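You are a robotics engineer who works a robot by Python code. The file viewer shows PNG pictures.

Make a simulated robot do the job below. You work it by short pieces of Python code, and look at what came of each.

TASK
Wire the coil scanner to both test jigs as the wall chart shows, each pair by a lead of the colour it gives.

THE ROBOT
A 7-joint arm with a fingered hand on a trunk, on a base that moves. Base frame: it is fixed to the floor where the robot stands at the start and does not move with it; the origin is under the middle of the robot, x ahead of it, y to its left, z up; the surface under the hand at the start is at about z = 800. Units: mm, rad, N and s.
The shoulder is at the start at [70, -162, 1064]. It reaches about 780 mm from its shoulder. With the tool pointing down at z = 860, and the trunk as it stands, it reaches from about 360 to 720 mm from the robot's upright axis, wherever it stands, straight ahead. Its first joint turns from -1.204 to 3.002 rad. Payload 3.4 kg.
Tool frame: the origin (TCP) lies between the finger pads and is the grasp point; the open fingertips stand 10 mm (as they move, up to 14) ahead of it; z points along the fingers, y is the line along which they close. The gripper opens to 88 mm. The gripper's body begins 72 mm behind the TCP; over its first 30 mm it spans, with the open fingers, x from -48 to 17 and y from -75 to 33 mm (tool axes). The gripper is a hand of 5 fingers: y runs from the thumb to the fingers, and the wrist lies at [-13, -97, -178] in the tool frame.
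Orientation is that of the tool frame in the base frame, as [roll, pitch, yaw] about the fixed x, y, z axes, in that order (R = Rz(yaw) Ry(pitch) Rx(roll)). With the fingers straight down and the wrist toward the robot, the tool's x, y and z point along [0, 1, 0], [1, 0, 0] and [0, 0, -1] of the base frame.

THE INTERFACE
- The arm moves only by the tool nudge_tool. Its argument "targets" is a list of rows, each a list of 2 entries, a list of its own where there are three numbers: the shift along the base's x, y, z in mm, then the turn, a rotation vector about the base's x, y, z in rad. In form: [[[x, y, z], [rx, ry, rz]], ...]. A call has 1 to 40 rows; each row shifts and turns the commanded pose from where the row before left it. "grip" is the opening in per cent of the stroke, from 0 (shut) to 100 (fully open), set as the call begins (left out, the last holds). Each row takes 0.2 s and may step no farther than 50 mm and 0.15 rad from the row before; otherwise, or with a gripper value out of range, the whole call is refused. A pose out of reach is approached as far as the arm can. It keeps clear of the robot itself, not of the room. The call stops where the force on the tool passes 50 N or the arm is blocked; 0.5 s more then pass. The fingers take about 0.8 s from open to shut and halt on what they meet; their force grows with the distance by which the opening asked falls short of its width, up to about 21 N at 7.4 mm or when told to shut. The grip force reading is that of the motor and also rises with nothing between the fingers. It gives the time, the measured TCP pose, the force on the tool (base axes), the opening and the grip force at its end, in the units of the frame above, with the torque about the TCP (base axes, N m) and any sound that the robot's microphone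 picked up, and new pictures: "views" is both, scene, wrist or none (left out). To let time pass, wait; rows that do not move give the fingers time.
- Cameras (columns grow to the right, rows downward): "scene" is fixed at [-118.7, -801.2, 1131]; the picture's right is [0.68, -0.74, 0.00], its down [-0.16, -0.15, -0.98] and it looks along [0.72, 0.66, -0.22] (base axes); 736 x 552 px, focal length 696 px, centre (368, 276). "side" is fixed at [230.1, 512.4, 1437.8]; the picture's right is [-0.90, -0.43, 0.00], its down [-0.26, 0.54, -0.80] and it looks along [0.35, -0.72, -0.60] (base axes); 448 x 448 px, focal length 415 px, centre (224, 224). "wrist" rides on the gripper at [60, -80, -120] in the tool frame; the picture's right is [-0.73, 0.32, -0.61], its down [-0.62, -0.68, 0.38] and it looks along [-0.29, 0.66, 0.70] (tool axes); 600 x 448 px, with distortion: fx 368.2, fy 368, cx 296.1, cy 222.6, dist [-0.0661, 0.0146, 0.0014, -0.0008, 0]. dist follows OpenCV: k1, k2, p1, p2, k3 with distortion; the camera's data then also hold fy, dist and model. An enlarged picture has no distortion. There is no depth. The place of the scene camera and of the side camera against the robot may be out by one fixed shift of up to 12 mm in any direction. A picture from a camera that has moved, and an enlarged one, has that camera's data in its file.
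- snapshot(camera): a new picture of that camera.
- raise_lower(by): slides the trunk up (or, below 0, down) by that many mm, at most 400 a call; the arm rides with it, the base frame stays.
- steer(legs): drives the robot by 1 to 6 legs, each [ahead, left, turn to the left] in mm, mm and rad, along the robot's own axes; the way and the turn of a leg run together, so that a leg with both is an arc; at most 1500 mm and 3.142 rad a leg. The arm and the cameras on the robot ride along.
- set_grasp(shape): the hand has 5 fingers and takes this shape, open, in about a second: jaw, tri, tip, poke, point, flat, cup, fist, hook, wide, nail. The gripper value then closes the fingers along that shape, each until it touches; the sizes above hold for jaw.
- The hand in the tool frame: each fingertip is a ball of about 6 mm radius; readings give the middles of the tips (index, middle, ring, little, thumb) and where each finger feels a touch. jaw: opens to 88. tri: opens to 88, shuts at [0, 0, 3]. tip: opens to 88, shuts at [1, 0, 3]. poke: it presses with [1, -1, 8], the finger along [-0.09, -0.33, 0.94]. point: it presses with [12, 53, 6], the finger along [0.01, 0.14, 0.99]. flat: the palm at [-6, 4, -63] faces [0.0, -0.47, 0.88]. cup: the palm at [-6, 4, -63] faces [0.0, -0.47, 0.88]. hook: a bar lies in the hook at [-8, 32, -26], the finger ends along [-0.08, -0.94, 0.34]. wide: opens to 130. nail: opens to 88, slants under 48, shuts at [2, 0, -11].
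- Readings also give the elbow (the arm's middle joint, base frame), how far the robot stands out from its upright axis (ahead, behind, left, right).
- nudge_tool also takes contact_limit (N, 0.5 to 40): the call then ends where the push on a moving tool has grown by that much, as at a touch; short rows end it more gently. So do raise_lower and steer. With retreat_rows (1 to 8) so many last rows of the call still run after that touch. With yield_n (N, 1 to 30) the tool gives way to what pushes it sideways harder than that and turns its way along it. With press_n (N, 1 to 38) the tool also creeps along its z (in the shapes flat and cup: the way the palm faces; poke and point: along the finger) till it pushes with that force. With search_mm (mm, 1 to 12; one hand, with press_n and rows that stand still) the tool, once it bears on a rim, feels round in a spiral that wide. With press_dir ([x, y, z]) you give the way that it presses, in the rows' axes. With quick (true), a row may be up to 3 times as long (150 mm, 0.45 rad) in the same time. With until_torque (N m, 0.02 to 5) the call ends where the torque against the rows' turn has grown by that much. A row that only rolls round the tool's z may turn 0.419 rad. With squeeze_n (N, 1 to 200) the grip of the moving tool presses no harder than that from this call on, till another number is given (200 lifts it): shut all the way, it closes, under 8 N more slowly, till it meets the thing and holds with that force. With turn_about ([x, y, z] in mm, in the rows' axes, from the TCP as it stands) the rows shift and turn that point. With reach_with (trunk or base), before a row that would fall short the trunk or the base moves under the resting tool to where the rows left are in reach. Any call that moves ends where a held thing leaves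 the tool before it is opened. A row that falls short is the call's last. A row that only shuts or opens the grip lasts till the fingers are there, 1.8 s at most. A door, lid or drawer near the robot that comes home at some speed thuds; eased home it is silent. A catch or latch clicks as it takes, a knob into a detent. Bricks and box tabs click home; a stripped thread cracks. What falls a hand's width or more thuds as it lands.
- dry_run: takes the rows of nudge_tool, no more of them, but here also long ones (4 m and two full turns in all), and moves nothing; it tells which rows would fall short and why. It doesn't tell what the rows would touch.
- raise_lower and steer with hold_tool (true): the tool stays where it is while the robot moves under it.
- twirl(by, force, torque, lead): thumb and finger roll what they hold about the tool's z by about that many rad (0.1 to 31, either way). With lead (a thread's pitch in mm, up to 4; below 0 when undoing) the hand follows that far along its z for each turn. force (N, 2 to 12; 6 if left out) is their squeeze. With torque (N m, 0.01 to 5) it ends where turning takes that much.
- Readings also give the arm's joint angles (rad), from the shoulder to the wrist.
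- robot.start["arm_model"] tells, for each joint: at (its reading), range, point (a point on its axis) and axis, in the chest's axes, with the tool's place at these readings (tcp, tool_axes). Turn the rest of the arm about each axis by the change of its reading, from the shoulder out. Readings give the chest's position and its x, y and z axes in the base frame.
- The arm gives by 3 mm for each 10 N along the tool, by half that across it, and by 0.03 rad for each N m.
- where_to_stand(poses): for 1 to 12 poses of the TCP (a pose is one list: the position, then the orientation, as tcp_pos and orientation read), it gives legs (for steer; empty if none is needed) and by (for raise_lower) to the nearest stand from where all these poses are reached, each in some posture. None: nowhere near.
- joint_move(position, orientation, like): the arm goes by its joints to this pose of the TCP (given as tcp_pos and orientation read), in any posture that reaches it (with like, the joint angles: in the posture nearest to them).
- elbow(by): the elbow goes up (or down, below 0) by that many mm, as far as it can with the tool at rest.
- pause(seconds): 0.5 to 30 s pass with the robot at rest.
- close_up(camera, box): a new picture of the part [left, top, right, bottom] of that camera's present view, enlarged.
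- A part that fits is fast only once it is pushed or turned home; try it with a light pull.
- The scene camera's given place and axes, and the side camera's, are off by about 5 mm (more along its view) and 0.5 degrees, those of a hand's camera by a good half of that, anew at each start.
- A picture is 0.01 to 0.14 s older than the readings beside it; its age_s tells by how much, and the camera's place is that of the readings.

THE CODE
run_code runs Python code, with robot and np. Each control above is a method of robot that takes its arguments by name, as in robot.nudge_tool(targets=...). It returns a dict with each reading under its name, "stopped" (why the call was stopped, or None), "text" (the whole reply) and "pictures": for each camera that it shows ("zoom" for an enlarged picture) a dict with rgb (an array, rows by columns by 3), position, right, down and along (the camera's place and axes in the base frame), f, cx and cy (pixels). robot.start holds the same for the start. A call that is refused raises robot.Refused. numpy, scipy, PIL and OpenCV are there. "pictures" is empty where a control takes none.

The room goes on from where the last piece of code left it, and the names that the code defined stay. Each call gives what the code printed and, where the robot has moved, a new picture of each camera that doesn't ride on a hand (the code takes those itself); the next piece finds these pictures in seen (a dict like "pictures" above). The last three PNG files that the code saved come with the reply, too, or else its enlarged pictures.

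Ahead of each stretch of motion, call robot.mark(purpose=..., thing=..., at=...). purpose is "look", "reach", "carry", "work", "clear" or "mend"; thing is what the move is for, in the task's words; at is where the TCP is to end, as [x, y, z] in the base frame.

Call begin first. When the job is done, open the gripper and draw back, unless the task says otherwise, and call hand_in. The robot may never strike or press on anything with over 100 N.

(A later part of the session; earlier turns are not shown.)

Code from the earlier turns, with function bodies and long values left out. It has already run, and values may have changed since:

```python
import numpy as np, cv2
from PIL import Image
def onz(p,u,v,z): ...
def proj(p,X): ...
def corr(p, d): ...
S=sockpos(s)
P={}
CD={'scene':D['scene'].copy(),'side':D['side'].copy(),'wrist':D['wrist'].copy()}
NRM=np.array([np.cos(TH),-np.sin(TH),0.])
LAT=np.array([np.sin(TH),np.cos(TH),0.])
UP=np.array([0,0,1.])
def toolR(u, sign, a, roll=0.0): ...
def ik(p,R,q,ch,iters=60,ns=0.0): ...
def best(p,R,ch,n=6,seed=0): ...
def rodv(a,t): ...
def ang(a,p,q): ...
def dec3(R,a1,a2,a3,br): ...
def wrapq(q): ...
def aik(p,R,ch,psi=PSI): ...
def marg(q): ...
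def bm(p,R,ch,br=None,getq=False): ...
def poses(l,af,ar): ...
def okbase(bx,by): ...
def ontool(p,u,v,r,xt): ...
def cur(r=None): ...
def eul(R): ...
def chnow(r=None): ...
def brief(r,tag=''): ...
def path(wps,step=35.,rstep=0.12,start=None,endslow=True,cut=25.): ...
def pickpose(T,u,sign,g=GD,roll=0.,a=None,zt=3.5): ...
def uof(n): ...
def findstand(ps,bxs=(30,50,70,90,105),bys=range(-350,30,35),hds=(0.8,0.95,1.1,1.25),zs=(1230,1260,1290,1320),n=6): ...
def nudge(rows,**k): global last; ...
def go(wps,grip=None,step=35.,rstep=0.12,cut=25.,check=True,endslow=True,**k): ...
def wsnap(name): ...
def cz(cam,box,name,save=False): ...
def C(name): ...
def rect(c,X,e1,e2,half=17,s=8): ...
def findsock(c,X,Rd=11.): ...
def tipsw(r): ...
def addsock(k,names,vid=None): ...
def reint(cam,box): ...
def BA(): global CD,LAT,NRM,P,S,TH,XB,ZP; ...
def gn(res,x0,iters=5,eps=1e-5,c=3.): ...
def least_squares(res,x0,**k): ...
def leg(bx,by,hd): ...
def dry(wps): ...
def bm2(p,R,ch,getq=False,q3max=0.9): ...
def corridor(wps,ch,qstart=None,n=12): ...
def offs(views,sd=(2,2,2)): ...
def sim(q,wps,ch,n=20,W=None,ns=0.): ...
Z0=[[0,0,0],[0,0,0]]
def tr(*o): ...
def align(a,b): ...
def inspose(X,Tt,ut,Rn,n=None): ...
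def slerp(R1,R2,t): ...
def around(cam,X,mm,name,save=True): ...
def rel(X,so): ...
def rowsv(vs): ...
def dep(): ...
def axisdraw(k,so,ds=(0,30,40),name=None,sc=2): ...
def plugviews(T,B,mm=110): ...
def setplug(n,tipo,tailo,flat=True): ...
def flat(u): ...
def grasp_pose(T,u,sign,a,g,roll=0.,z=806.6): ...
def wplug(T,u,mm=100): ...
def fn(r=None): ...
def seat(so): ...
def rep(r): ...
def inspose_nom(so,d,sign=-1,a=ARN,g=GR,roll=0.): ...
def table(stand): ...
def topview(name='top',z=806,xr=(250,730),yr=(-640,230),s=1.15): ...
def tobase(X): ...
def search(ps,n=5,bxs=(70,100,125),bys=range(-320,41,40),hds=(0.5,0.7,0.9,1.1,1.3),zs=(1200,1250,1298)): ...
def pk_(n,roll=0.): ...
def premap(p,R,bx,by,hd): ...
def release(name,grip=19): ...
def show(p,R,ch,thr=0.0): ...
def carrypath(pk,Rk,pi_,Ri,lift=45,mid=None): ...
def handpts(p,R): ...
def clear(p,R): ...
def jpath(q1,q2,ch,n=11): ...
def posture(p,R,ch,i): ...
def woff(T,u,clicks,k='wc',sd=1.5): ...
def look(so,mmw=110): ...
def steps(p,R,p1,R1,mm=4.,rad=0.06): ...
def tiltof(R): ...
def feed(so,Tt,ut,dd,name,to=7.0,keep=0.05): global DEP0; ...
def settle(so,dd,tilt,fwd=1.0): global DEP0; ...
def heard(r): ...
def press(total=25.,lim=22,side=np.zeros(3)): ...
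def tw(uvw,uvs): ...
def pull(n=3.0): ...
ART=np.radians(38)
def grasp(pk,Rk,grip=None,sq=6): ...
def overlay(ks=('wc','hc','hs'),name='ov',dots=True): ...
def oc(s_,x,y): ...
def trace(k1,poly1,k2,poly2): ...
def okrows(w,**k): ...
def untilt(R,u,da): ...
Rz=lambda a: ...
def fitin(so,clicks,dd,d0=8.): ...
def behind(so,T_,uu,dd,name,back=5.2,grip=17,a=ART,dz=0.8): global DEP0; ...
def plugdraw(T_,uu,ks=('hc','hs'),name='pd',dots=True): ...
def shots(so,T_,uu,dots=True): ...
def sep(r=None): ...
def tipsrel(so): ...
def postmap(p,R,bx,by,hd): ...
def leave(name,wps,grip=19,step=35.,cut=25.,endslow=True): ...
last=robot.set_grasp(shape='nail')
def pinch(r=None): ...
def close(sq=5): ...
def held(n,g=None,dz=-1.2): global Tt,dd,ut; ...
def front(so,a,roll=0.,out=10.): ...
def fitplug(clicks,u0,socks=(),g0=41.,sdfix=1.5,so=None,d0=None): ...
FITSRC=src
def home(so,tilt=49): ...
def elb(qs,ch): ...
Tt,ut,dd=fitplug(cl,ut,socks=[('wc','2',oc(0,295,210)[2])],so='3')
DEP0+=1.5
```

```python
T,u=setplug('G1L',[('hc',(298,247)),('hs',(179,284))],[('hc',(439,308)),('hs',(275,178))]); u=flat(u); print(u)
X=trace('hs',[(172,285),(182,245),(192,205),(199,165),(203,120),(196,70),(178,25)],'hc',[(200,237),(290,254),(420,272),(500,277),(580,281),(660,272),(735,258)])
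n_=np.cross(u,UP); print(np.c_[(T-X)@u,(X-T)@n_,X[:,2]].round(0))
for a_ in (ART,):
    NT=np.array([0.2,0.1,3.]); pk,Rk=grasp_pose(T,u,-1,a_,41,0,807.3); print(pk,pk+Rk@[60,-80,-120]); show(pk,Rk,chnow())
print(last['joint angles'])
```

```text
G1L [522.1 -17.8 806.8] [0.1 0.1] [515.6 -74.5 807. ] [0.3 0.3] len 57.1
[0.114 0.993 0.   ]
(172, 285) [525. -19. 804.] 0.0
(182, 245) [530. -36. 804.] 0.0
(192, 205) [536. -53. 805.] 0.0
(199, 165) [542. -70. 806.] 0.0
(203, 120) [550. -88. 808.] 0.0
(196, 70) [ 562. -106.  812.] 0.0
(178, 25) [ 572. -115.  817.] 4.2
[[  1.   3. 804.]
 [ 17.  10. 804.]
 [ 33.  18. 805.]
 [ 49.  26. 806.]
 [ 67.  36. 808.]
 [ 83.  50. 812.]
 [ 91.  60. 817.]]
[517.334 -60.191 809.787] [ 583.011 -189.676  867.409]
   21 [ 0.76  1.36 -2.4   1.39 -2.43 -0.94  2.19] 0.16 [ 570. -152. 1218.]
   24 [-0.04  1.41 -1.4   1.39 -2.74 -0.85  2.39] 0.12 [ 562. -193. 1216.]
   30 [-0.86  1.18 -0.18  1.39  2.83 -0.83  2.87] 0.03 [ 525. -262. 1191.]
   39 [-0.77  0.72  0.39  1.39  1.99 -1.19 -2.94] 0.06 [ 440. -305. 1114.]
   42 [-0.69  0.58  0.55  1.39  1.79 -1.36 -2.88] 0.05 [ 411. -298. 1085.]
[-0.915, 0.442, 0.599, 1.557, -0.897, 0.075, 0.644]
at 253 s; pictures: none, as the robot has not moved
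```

```python
p,R=cur(); pk=pk-1.2*n_
pE,RE=inspose_nom('E',-10,a=ART,g=41); pE2,_=inspose_nom('E',18,a=ART,g=41)
hov=(pk+[22,-20,75],slerp(R,Rk,0.6))
w1=[(p-NRM*8+UP*16,R),(p-NRM*55+UP*55+LAT*15,slerp(R,Rk,0.2)),hov]
w2=[(pk+[2,-3,38],slerp(R,Rk,0.97)),(pk+[0,0,16],Rk)]
w3=[(pk,Rk),(pk+[0,0,14],Rk),(pk+[10,6,45],slerp(Rk,RE,0.2)),(pE-NRM*40+UP*10-LAT*8,slerp(Rk,RE,0.9)),(pE,RE),(pE2,RE)]
qs=sim(last['joint angles'],w1+w2+w3,chnow()); print(np.c_[qs[::20].round(2),elb(qs[::20],chnow()).round(0)]); print(okrows(w1+w2+w3[:1]),okrows(w1+w2+w3,step=48))
```

```text
[[  -0.92    0.44    0.6     1.56   -0.9     0.08    0.64  360.   -348.   1109.  ]
 [  -1.      0.47    0.58    1.65   -0.87    0.01    0.68  364.   -361.   1128.  ]
 [  -1.18    0.49    0.65    1.83   -0.89    0.2     0.65  363.   -386.   1172.  ]
 [  -1.21    0.59    0.61    1.85   -0.94    0.61    0.46  393.   -379.   1184.  ]
 [  -1.      0.83    0.42    1.56   -0.95    1.03    0.22  460.   -325.   1163.  ]
 [  -0.89    0.84    0.33    1.47   -0.97    1.06    0.17  463.   -311.   1147.  ]
 [  -0.83    0.82    0.28    1.4    -0.99    1.08    0.13  461.   -303.   1135.  ]
 [  -0.88    0.84    0.32    1.46   -0.98    1.07    0.16  463.   -310.   1146.  ]
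 [  -1.06    0.76    0.47    1.67   -0.94    0.82    0.39  441.   -342.   1166.  ]
 [  -0.94    1.08    0.03    1.89   -0.61   -0.53    0.98  508.   -284.   1185.  ]
 [  -0.78    1.1    -0.05    1.76   -0.48   -0.57    0.97  515.   -265.   1172.  ]
 [  -0.77    1.12   -0.03    1.67   -0.48   -0.48    1.    519.   -260.   1175.  ]]
True True
at 253 s; pictures: scene, side
```

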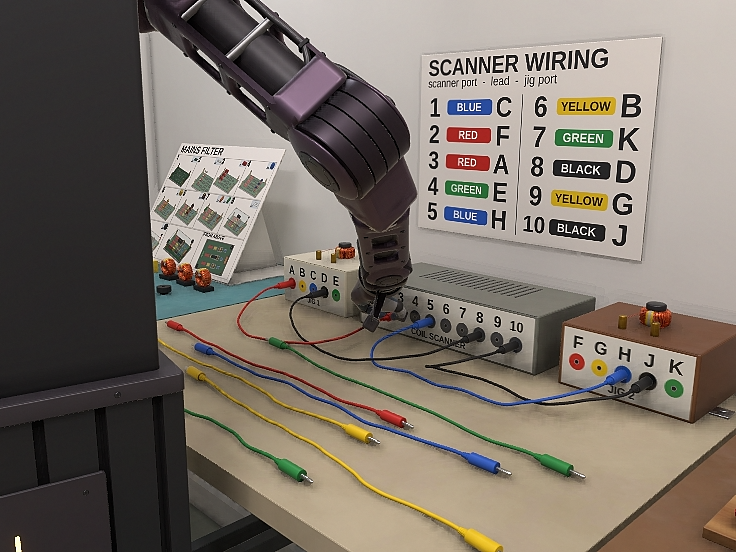

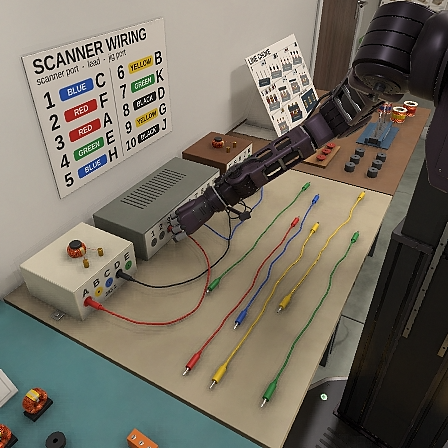

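```python
leave('red lead plug in scanner port 3',w1,grip=22)
robot.mark(purpose='reach',thing='green lead, left plug',at=pk.round(1).tolist())
last=robot.set_grasp(shape='tip')
r=go(w2,grip=17); rep(r); print(r['joint angles'])
seat('3'); wplug(T,u)
def fixedshots(T,u,mm=110):
    p,R=cur(); G=p+R@pinch(); out=[]
    for k,cam in (('hc','scene'),('hs','side')):
        around(cam,G-[0,0,8],mm,k,False); im=C(k)['rgb'].copy()
        for q_ in proj(C(k),list(tipsw(last)[[0,4]])+[T,T-56.5*u]): cv2.circle(im,(int(q_[0]),int(q_[1])),3,(0,255,255),1)
        out.append(im[52:500,144:592] if k=='hc' else im)
    Image.fromarray(np.hstack(out)).save('fx.png')
fixedshots(T,u)
```

```text
err [-2.2  0.5  0.8]
t 256.8 stop  tcp [535.9, -79.6, 885.6] F [-0.5, -0.5, -0.8] mean None gap 20.3 gf 0.1 []
   tips [1.5, 15.7, -10.6] [2.4, -17.5, -11.0] touch None z [891.8 892.7]
go 8 rows; err [-0.1 -1.4 -0.5] [0.    0.004 0.002]  t 260.4 stop None tcp [516.0, -61.5, 825.3] F [0.0, -0.4, 0.0] gap 16.0 gf 0.1
t 260.4 stop  tcp [516.0, -61.5, 825.3] F [0.0, -0.4, 0.0] mean None gap 16.0 gf 0.1 []
   tips [-0.3, 12.9, 3.3] [-0.8, -14.5, 0.9] touch None z [822.9 825. ]
[-0.822, 0.716, 0.454, 1.466, -1.161, 1.208, 0.248]
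[[343.0, 306.0], [321.0, 259.0], [274.0, 155.0], [255.0, 114.0]]
at 260 s; pictures: scene, side, seat.png, wc.png, fx.png
```

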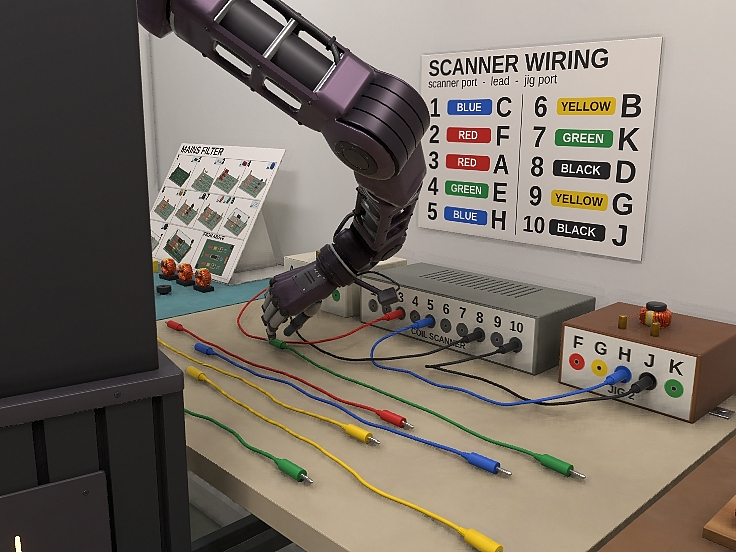

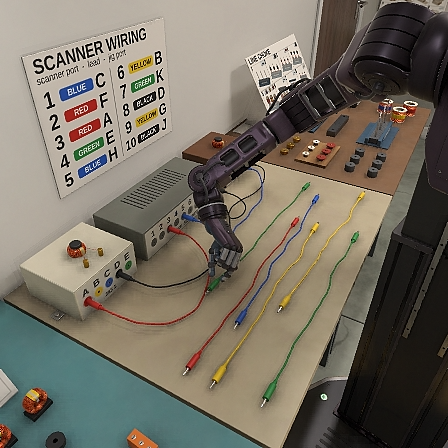

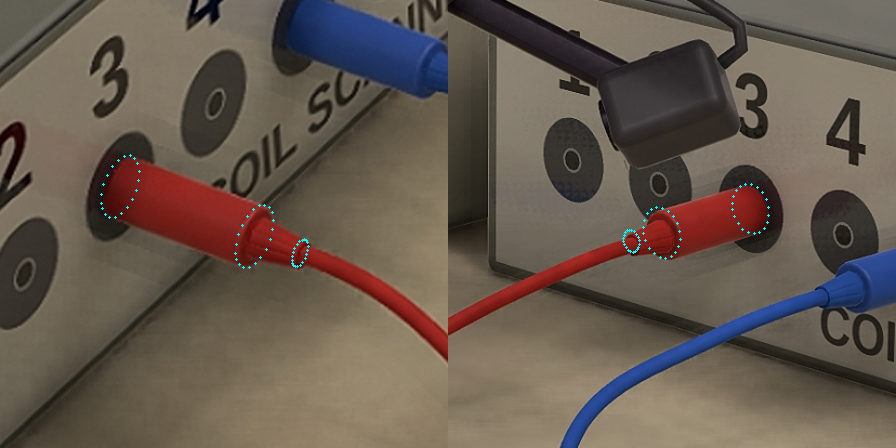

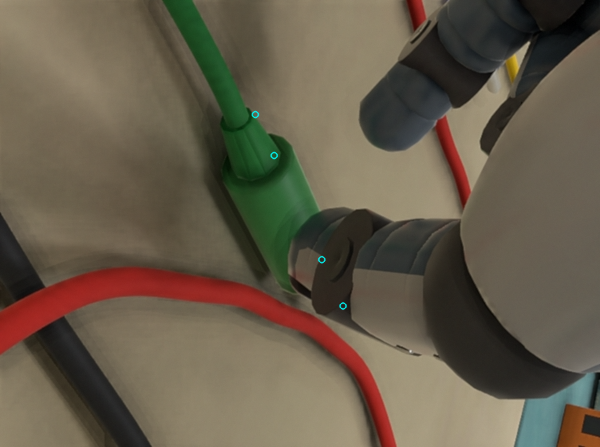

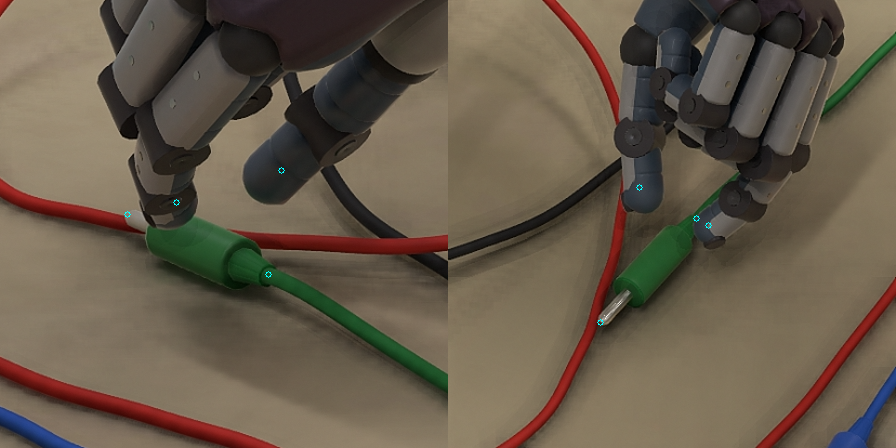

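```python
d_=woff(T,u,[(46,(256,160)),(56.5,(236,119))],sd=2)
tt=[tr(('hc',(272+144,175+52)),('hs',(641-448,193))),tr(('hc',(172+144,205+52)),('hs',(710-448,229)))]
print([(t[0]-w_).round(1) for t,w_ in zip(tt,tipsw(last)[[4,0]])],[t[1] for t in tt])
```

```text
woff [ 2.3 -1.6 -1.4] [ 0.4  0.6  0.  -0.6  1.2 -0.8 -1.4]
[array([-1.3,  1.5, -0.9]), array([-0.9,  0.6, -0.6])] [array([0.3, 0.3]), array([0., 0.])]
at 260 s; pictures: none, as the robot has not moved
```

```python
ok=grasp(pk+[1.6,-1.2,-0.5],Rk,sq=6)
p,R=cur(); G=p+R@pinch(); around('wrist',G,100,'wc'); fixedshots(T,u)
```

```text
go 4 rows; err [-0.3  1.3 -0.9] [-0.005  0.002  0.002]  t 261.5 stop None tcp [517.4, -60.0, 810.9] F [-0.2, -0.2, -0.3] gap 17.0 gf 0.0
t 262.5 stop  tcp [517.8, -60.0, 810.5] F [1.2, 0.0, 5.4] mean [0.24, 0.34, 4.33] gap 15.0 gf 0.1 []
   tips [-0.3, 12.9, 3.3] [-0.1, -13.9, 2.9] touch [[1.5, 14.5, 10.1], None, None, None, [1.9, -16.2, 10.4]] z [808.1 808.3]
t 263.6 stop  tcp [516.6, -60.0, 809.5] F [-0.4, 0.9, 4.9] mean [-0.98, -0.32, 4.67] gap 4.5 gf 6.1 []
   tips [-0.4, 11.5, 3.5] [-0.3, -7.9, 2.7] touch [[1.0, 10.8, 7.1], None, None, None, [-0.4, -3.1, 4.0]] z [807.  807.5]
grasp ok True sep 19.4
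at 264 s; pictures: scene, side, wc.png, fx.png
```

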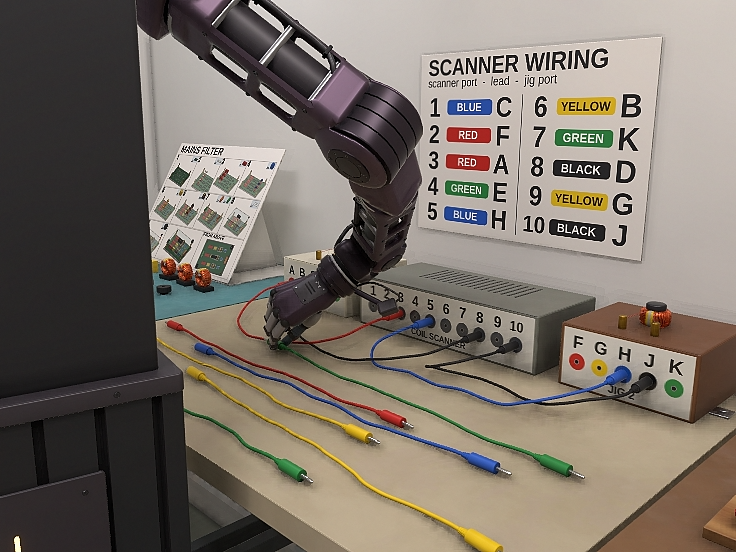

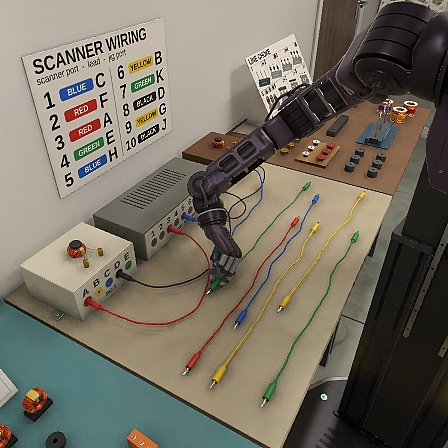

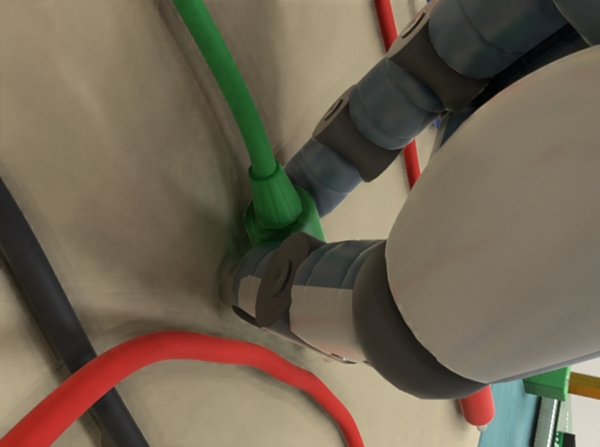

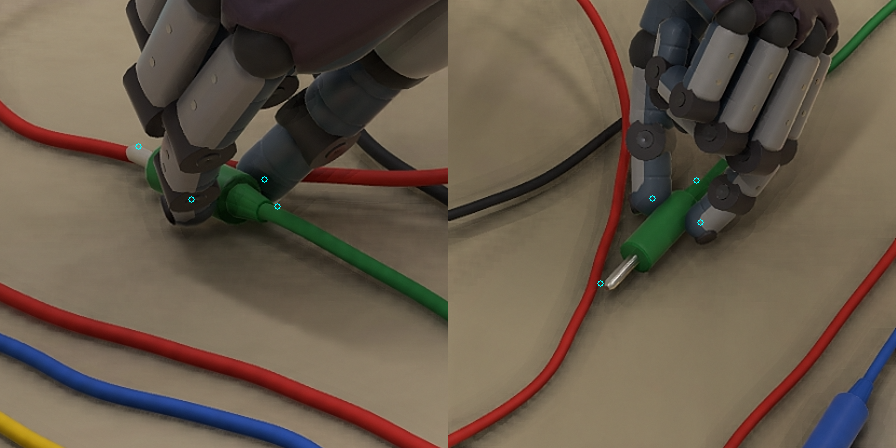

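```python
u=held('G1L',40.5); Tt=Tt+np.array([0.62,0,0.79])*1.8; dd=np.array([0.,2.0,1.0]); p,R=cur(); pi_,Ri=front('E',ART,out=10)
w=[(p+[-1,0,14],R),(p+[8,4,46],slerp(R,Ri,0.2)),(pi_-NRM*40+UP*12-LAT*8,slerp(R,Ri,0.9)),(pi_-NRM*12+UP*1,Ri),(pi_,Ri)]
print(okrows(w))
robot.mark(purpose='carry',thing='green lead plug to jig 1 socket E',at=pi_.round(1).tolist())
r=go(w,step=24,rstep=0.12,cut=18); rep(r); print(r['joint angles'])
look('E'); overlay()
```

```text
g 40.5 [-31.7   2.   28.8] [-0.786 -0.003  0.618]
True
go 17 rows; err [ 0.9 -1.3 -0.2] [-0.001  0.005 -0.004]  t 267.5 stop None tcp [643.8, 4.1, 840.0] F [-0.4, -0.2, 0.3] gap 5.8 gf 2.8
t 267.5 stop  tcp [643.8, 4.1, 840.0] F [-0.4, -0.2, 0.3] mean None gap 5.8 gf 2.8 []
   tips [-0.4, 11.5, 3.5] [-0.3, -7.9, 2.7] touch [[1.1, 7.3, 5.1], None, None, None, [1.3, -4.1, 4.5]] z [837.5 838.1]
[-0.466, 0.264, 0.681, 1.77, -2.555, 0.66, 2.091]
wc pred tip/front/rear/tail [[302.0, 271.0], [286.0, 225.0], [249.0, 120.0], [234.0, 80.0]] socket [[322.0, 280.0]]
hc pred tip/front/rear/tail [[419.0, 276.0], [372.0, 286.0], [280.0, 306.0], [249.0, 313.0]] socket [[437.0, 262.0]]
hs pred tip/front/rear/tail [[204.0, 210.0], [241.0, 226.0], [313.0, 257.0], [337.0, 267.0]] socket [[177.0, 204.0]]
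wc tip/front/rear/tail in overlay [[252, 309], [232, 254], [188, 130], [169, 78]]
hc tip/front/rear/tail in overlay [[773, 195], [701, 211], [562, 241], [513, 252]]
hs tip/front/rear/tail in overlay [[986, 171], [1059, 202], [1198, 262], [1248, 284]]
at 268 s; pictures: scene, side, hc.png, hs.png, ov.png
```

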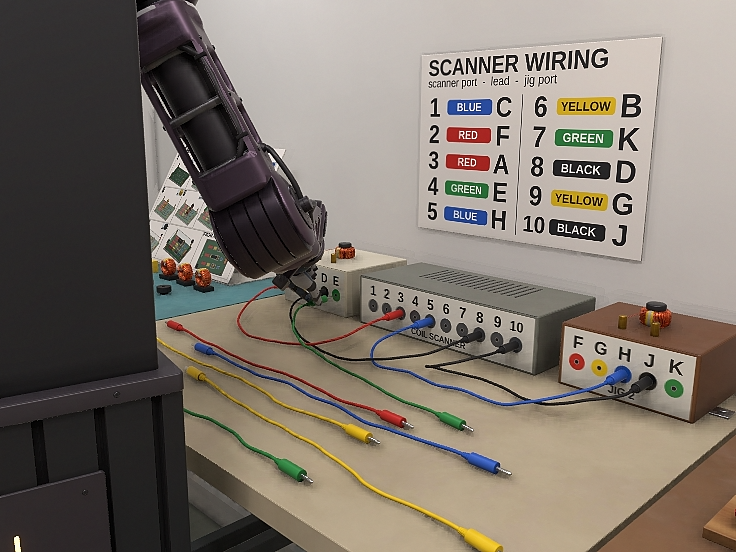

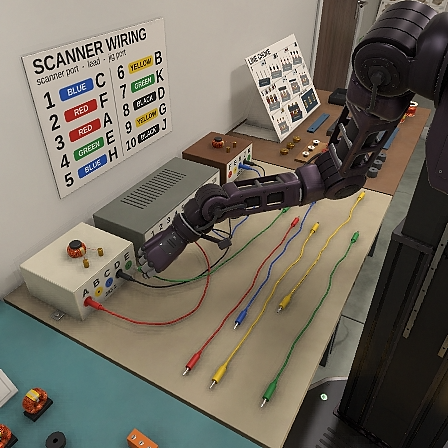

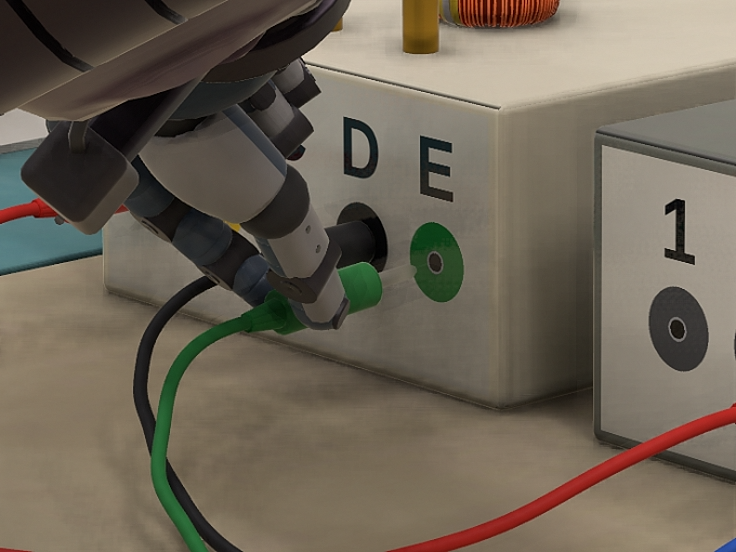

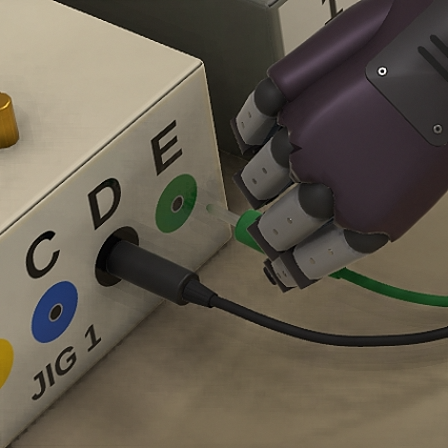

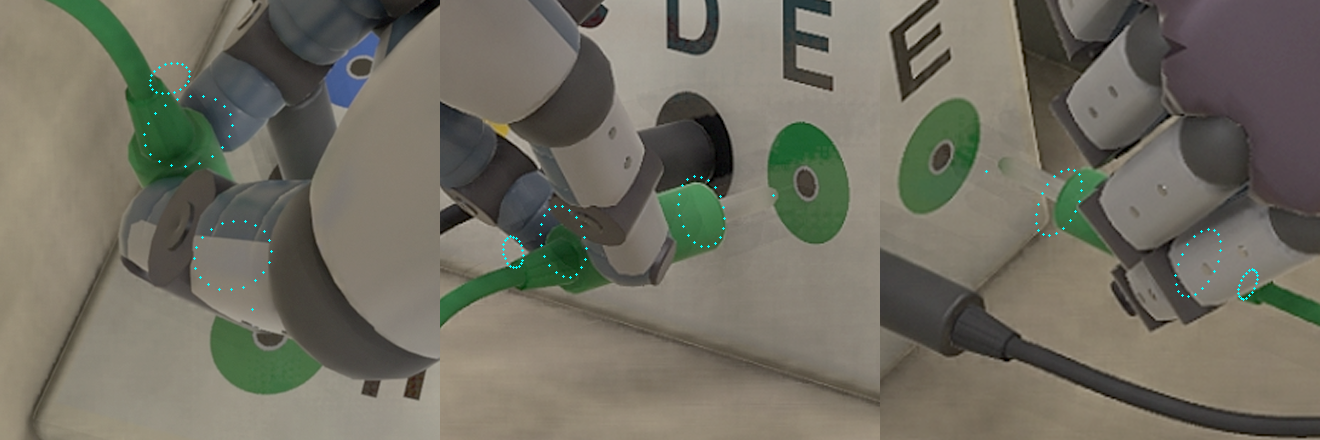

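```python
print(last['elbow'])
cl=[oc(56.5,147,100),oc(46,170,147),oc(0,777,194),oc(56.5,522,277),oc(46,570,261),oc(0,998,162),oc(16,1074,197),('hs','r0',np.array([382,71.])),('hs','r1',np.array([437,129.]))]
Tt,ut,dd=fitplug(cl,ut,socks=[('wc','E',oc(0,269,335)[2]),('wc','C',oc(0,361,67)[2])],so='E'); overlay()
```

```text
[333.9, -249.0, 1023.6]
tip [-31.5   0.1  29.5] axis [-0.821  0.022  0.57 ] g 40.6 pinch off axis [-0.   2.9  3.1] off [-1.1  2.   0.6] res [-1.2 -1.6 -0.3  0.2 -0.   0.2  0.2 -2.1  0.5 -1.6 -0.4  0.1 -0.8 -0.2  0.7  1.4  0.9  1.2  1.  -0.6  0.5  0.6]
tip rel. hole (in, left, up) [-9.93 -3.42  0.33] sd [0.3  0.36 0.33] axis left/up 0.02 0.055 sd [0.008 0.01 ]
wc tip/front/rear/tail in overlay [[263, 309], [237, 254], [176, 130], [151, 79]]
hc tip/front/rear/tail in overlay [[773, 186], [701, 207], [563, 250], [513, 265]]
hs tip/front/rear/tail in overlay [[985, 167], [1058, 201], [1198, 265], [1248, 288]]
at 268 s; pictures: ov.png
```

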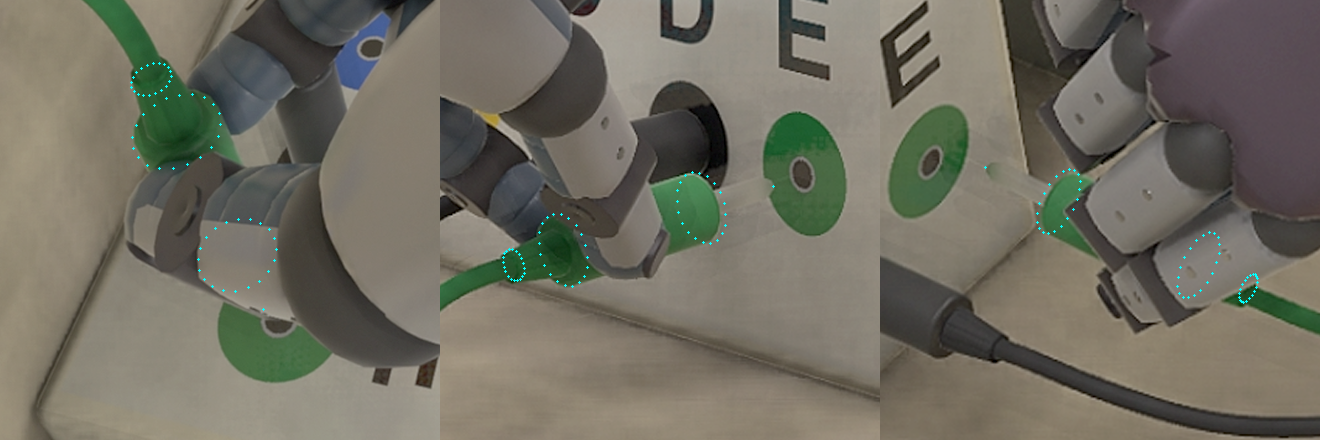

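```python
src=FITSRC.replace("np.array([1.5,0.45,1.5])","np.array([2.5,sdy,2.5])").replace("d0=None)","d0=None,sdy=1.5)"); exec(src); FITSRC=src
Tt,ut,dd=fitplug(cl,ut,socks=[('wc','E',(OVS:=None) or proj(C('wc'),S['E']-dd)[0]),('wc','C',proj(C('wc'),S['C']-dd)[0])],so='E',sdy=5); overlay()
```

```text
tip [-31.4   0.   29.2] axis [-0.822  0.025  0.569] g 40.4 pinch off axis [-0.   3.1  2.9] off [-1.1  2.   0.4] res [-1.3 -1.3 -0.3  0.5 -0.2  0.2  0.3 -1.8  0.5 -1.3 -0.1  0.1 -0.4 -0.3  0.7  1.6  0.8  1.4  0.6 -0.   0.5 -0.1]
tip rel. hole (in, left, up) [-10.07  -3.49   0.35] sd [0.31 0.36 0.33] axis left/up 0.023 0.056 sd [0.008 0.01 ]
wc tip/front/rear/tail in overlay [[264, 309], [237, 254], [176, 130], [150, 79]]
hc tip/front/rear/tail in overlay [[773, 185], [701, 207], [563, 250], [513, 265]]
hs tip/front/rear/tail in overlay [[985, 168], [1058, 201], [1198, 265], [1248, 287]]
at 268 s; pictures: ov.png
```

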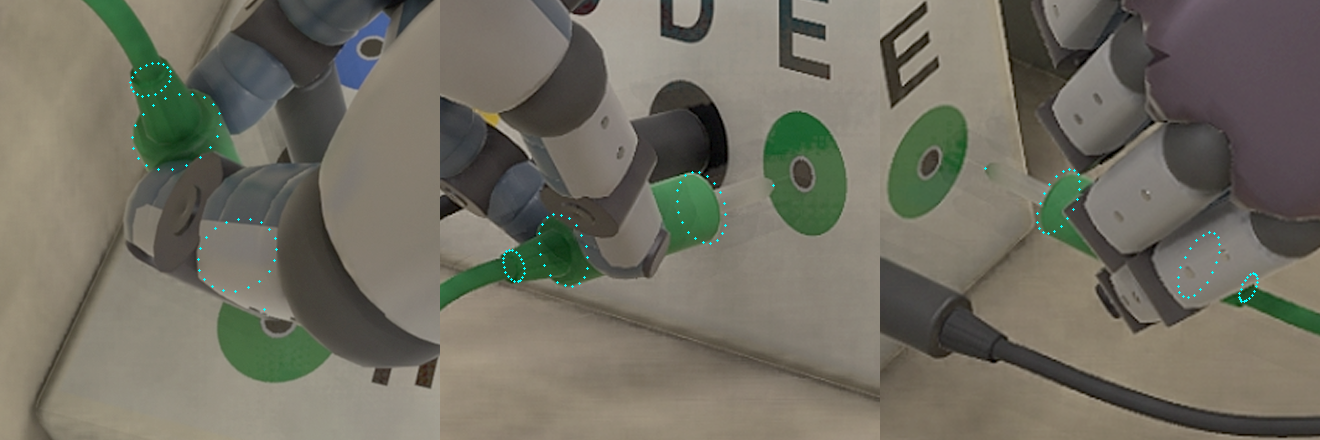

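```python
d=feed('E',Tt,ut,dd,'green lead plug into jig 1 socket E',to=8.5)
look('E'); overlay(); print(tipsrel('E'))
```

```text
t 270.6 stop stopped in row 8: the force on the tool changed by as much a tcp [659.8, 8.2, 839.0] F [-1.1, -0.7, -0.1] mean None gap 5.8 gf 3.1 []
   tips [1.4, 10.4, 2.7] [-0.3, -7.9, 2.7] touch [[1.0, 6.6, 3.9], None, None, None, [1.2, -4.6, 4.2]] z [836.  837.1]
depth 5.6
wc pred tip/front/rear/tail [[323.0, 302.0], [303.0, 261.0], [258.0, 166.0], [240.0, 130.0]] socket [[323.0, 282.0]]
hc pred tip/front/rear/tail [[459.0, 263.0], [413.0, 277.0], [323.0, 303.0], [293.0, 312.0]] socket [[437.0, 262.0]]
hs pred tip/front/rear/tail [[164.0, 197.0], [201.0, 215.0], [272.0, 249.0], [296.0, 261.0]] socket [[177.0, 204.0]]
wc tip/front/rear/tail in overlay [[263, 309], [236, 254], [177, 130], [152, 79]]
hc tip/front/rear/tail in overlay [[773, 187], [701, 208], [563, 249], [513, 264]]
hs tip/front/rear/tail in overlay [[986, 165], [1059, 200], [1198, 267], [1248, 290]]
[-35.9   2.9   0.6]
at 271 s; pictures: scene, side, hc.png, hs.png, ov.png
```

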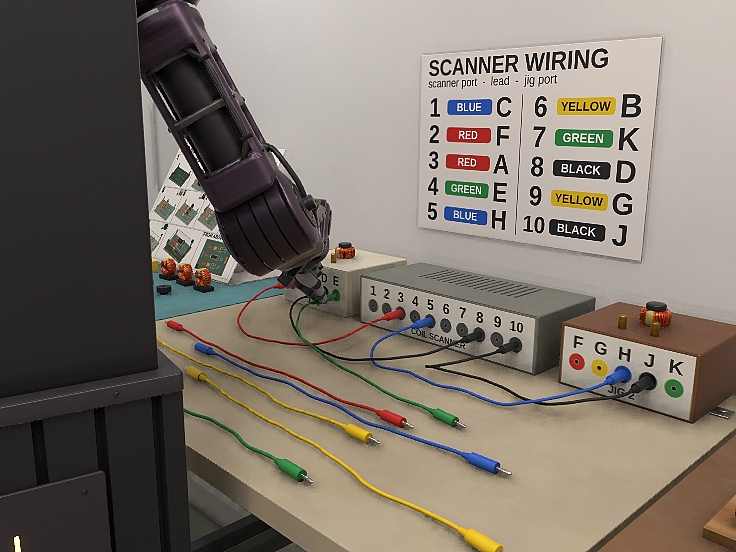

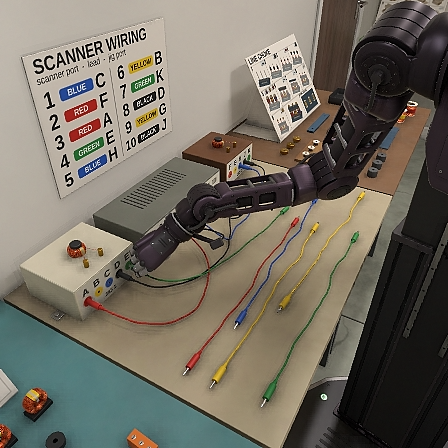

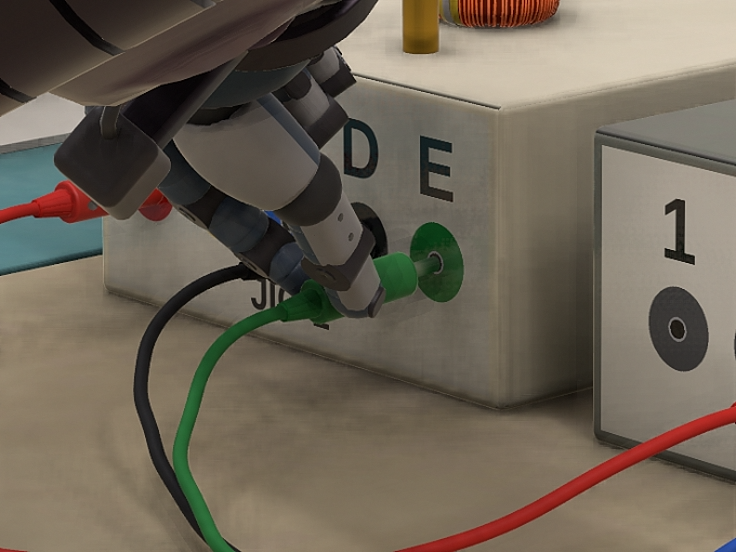

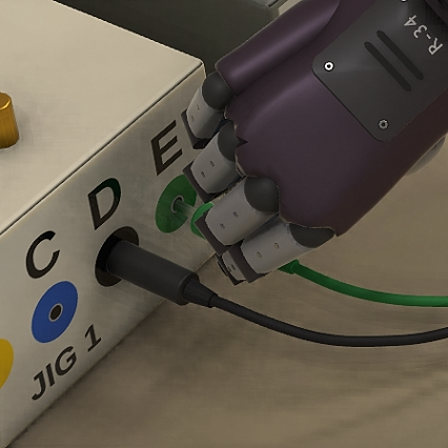

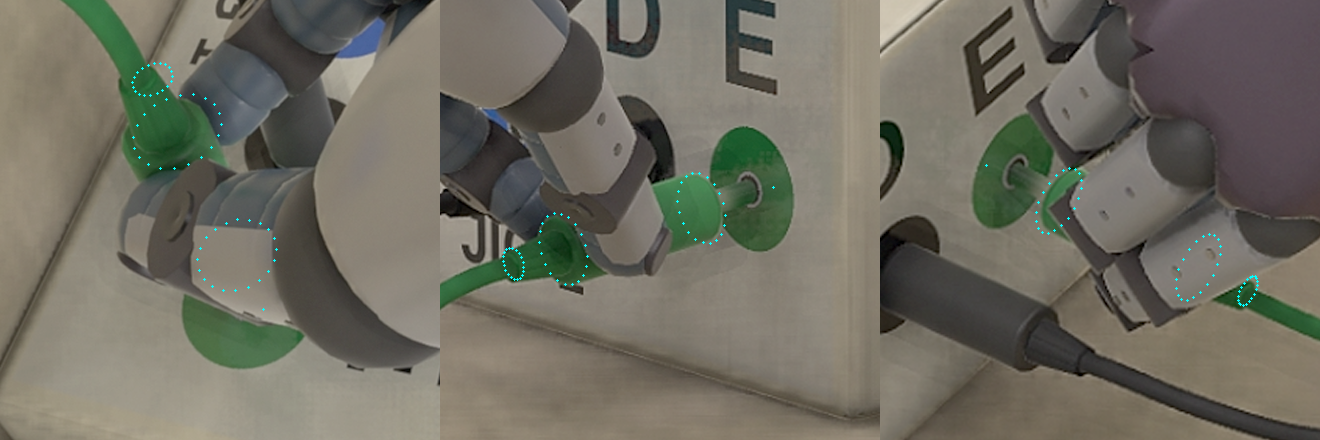

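```python
r=nudge(rowsv([NRM*1.5,NRM*1.5]),contact_limit=4); rep(r); print(dep(),tipsrel('E'))
shots('E',S['E']+NRM*6.5,NRM)
```

```text
t 271.5 stop  tcp [661.6, 8.3, 839.0] F [-3.7, 0.7, -0.8] mean None gap 5.9 gf 5.7 []
   tips [1.4, 10.4, 2.7] [-0.3, -7.9, 2.7] touch [[0.4, 5.2, 4.0], None, None, None, [0.8, -4.8, 3.7]] z [836.  837.1]
7.4 [-34.1   3.2   0.6]
wc [[266, 336], [241, 273], [184, 130], [160, 70]]
hc [[809, 186], [725, 205], [561, 242], [503, 255]]
hs [[949, 155], [1035, 192], [1199, 263], [1258, 288]]
at 272 s; pictures: scene, side, pd.png
```

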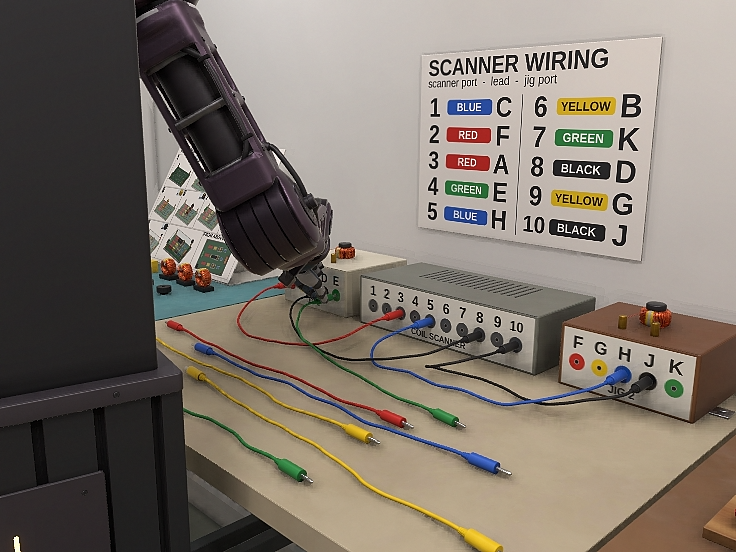

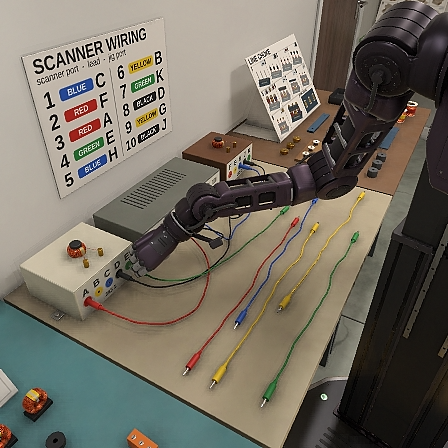

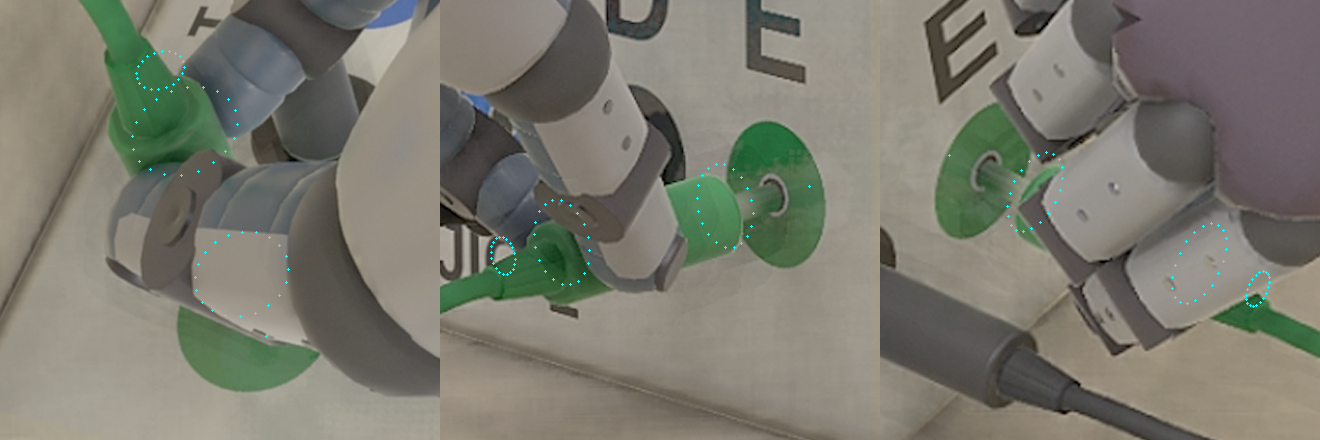

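```python
cl=[oc(56.5,130,55),oc(46,160,124),oc(16,713,214),oc(46,553,264),oc(56.5,492,283),oc(56.5,1258,316),oc(16,1042,205)]
T_,uu=fitin('E',cl,dd); plugdraw(T_,uu,('wc','hc','hs'))
```

```text
depth, left, up [ 5.432 -0.014  0.073] res [-0.6 -0.3 -0.2 -3.5  1.9 -0.8  0.2 -0.3  0.9 -0.5  1.3 -0.9 -0.5 -1.8 -0.1  0.4] shoulder [-40.46   0.58  -2.96] boot [-44.44   0.64  -3.25]
wc [[279, 339], [247, 274], [175, 129], [145, 68]]
hc [[810, 173], [725, 200], [561, 251], [503, 269]]
hs [[949, 142], [1035, 186], [1199, 271], [1258, 301]]
at 272 s; pictures: pd.png
```

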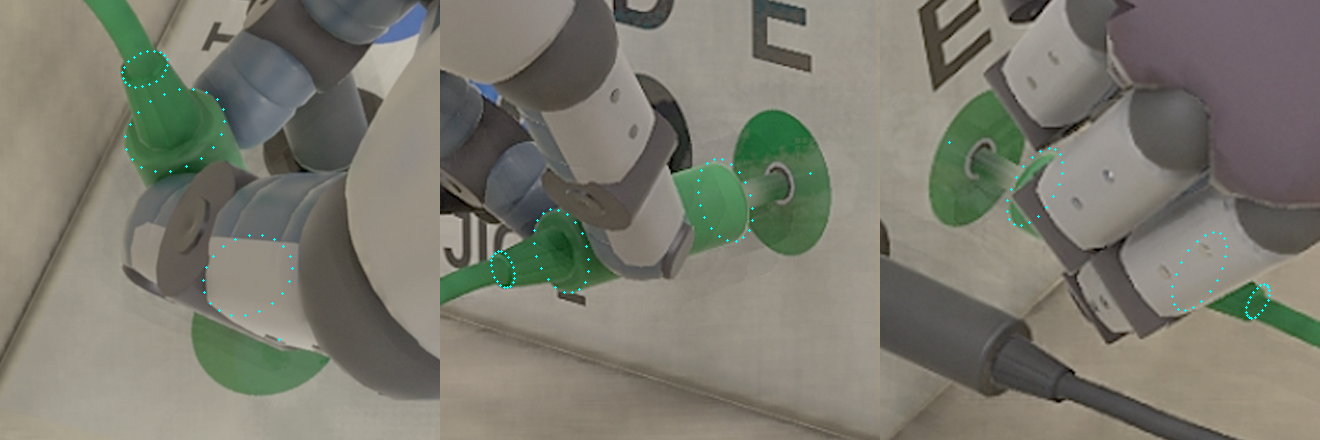

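```python
def flank(so,T_,uu,name,back=4.8,dz=-0.5,grip=17):
    p,R=cur(); R1=toolR(NRM,-1,ART); G=T_-(46+back)*uu; e=rel(G,so); G=G-0.4*e[1]*LAT+dz*UP-dd
    p1=G-R1@np.array([0.2,-0.3,3.3]); robot.mark(purpose='work',thing=name,at=(p1+NRM*14).round(1).tolist())
    r=nudge([Z0]+steps(p,R,p1,R1,4.5,0.05),grip=grip); rep(r)
    print('err',(cur()[0]-p1).round(1),'tips',tipsrel(so),'want',rel(G+dd,so))
flank('E',T_,uu,'green lead plug in jig 1 socket E')
shots('E',T_,uu)
```

```text
t 274.2 stop  tcp [650.3, 7.0, 835.3] F [0.5, 0.2, -1.3] mean None gap 14.5 gf 0.1 []
   tips [-0.2, 13.2, 3.1] [-0.4, -14.3, 3.0] touch None z [832.9 833.2]
err [ 0.5 -0.8  0.5] tips [-44.4  -0.7  -2.8] want [-45.24   0.39  -3.81]
wc [[274, 340], [244, 274], [179, 129], [152, 69]]
hc [[810, 173], [725, 200], [561, 251], [503, 269]]
hs [[949, 142], [1035, 186], [1199, 271], [1258, 301]]
at 274 s; pictures: scene, side, pd.png
```

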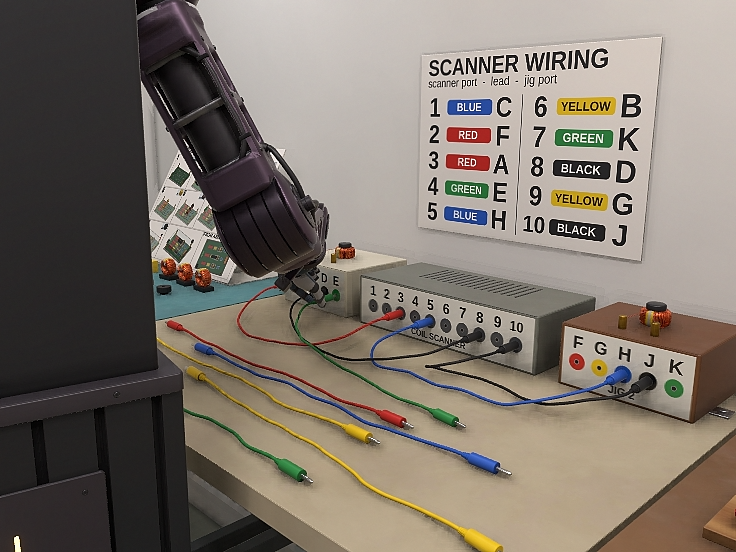

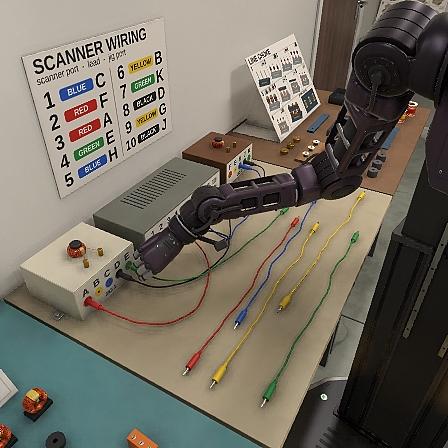

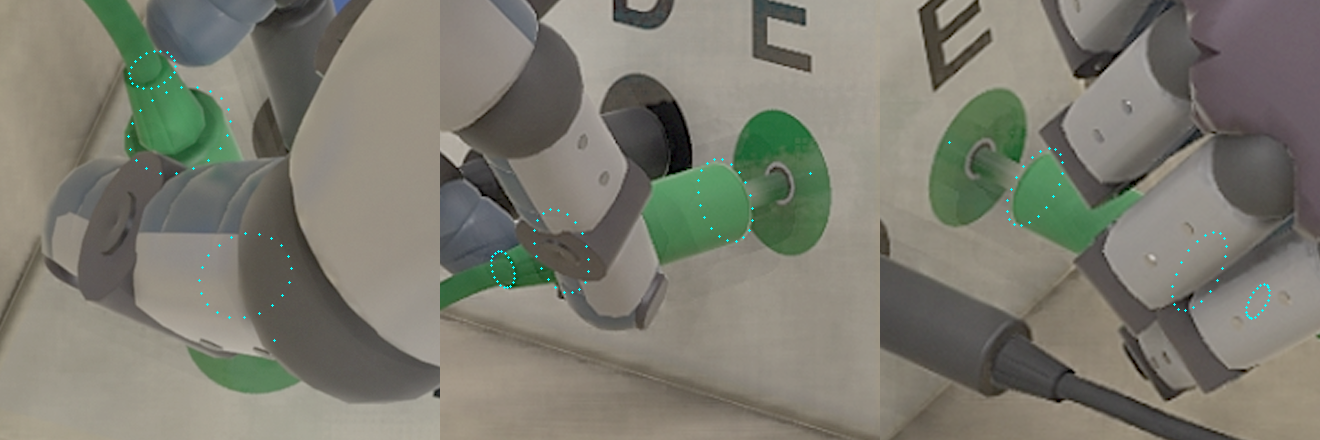

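```python
def shove(so,shift=(0,0,0),zt=-1.0):
    global DEP0
    v=shift[0]*NRM+shift[1]*LAT+shift[2]*UP
    r=nudge([[v.round(2).tolist(),[0,0,0]],Z0],grip=0,squeeze_n=7); rep(r); print(sep(),tipsrel(so))
    if not (r['touch'] and r['touch'][0] and r['touch'][4] and sep()>11.5): print('NO HOLD'); return False
    e=tipsrel(so); L=(-31.3-e[0])+8.2; c_=-LAT*e[1]+UP*(zt-e[2])
    r=nudge(rowsv([NRM*L/6+c_*0.5]*2+[NRM*L/6]*4),contact_limit=22); rep(r); print(sep(),tipsrel(so),fn(),heard(r))
    DEP0=cur()[0]@NRM-16
    if heard(r): pull(2.5); return True
    return False
s_=shove('E',(-0.5,0.6,-0.8)); seat('E')
```

```text
t 275.1 stop  tcp [650.2, 6.9, 835.0] F [-0.2, -0.4, 0.3] mean None gap 0.7 gf 6.1 []
   tips [0.6, 7.4, 4.4] [0.3, -7.4, 2.9] touch [[0.1, 3.7, 2.2], None, None, None, [-1.1, -3.1, 3.9]] z [831.2 832.5]
14.8 [-44.7  -0.2  -4.1]
t 276.7 stop  tcp [663.1, 7.2, 836.8] F [-15.5, 0.2, -1.3] mean None gap 1.6 gf 6.7 ['heard: snap']
   tips [1.3, 6.8, 2.6] [3.1, -6.2, 3.9] touch [[-0.8, 4.0, 4.2], None, None, None, [0.6, -4.2, 2.8]] z [833.9 831.8]
13.0 [-33.5   1.2  -3. ] -15.5 True
t 278.6 stop  tcp [659.1, 7.9, 836.0] F [2.7, -0.6, -0.7] mean [0.58, -0.78, 0.27] gap 1.5 gf 7.1 []
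   tips [1.3, 6.8, 2.6] [-1.1, -6.6, 2.6] touch [[-0.8, 3.7, 2.3], None, None, None, [-1.7, -3.3, 3.2]] z [833.1 834.6]
pull 2.7 depth 12.0
at 279 s; pictures: scene, side, seat.png
```

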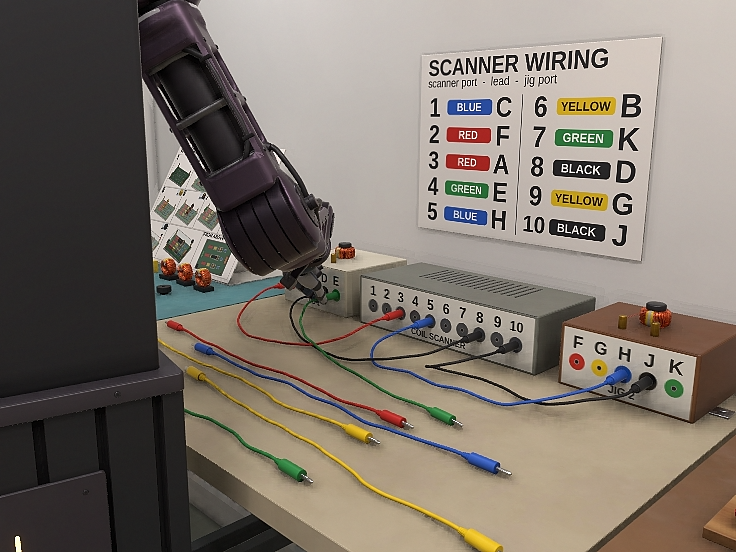

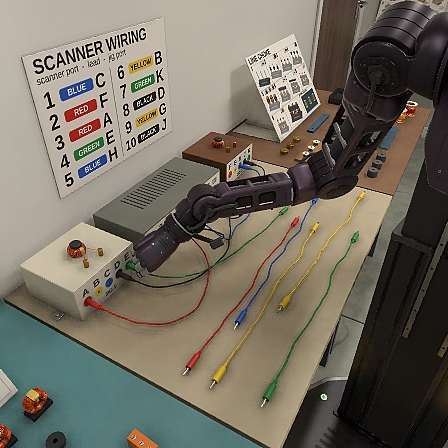

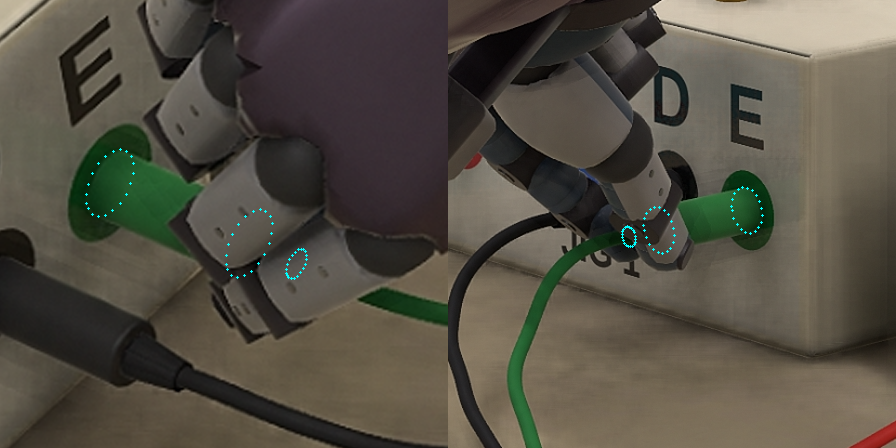

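```python
def rough(uv_scene_tip,uv_scene_tail):
    c=corr(robot.snapshot(camera='scene')['pictures']['scene'],CD['scene']); return onz(c,*uv_scene_tip,806.5),onz(c,*uv_scene_tail,806.5)
A_,B_=rough((462,425),(428,409)); print(A_,B_); plugviews(A_,B_,mm=120)
```

```text
[ 471.893 -407.337  806.5  ] [ 480.65  -354.564  806.5  ]
hc [[484.0, 331.0], [265.0, 228.0]]
hs [[260.0, 200.0], [197.0, 260.0]]
at 279 s; pictures: hc.png, hs.png
```

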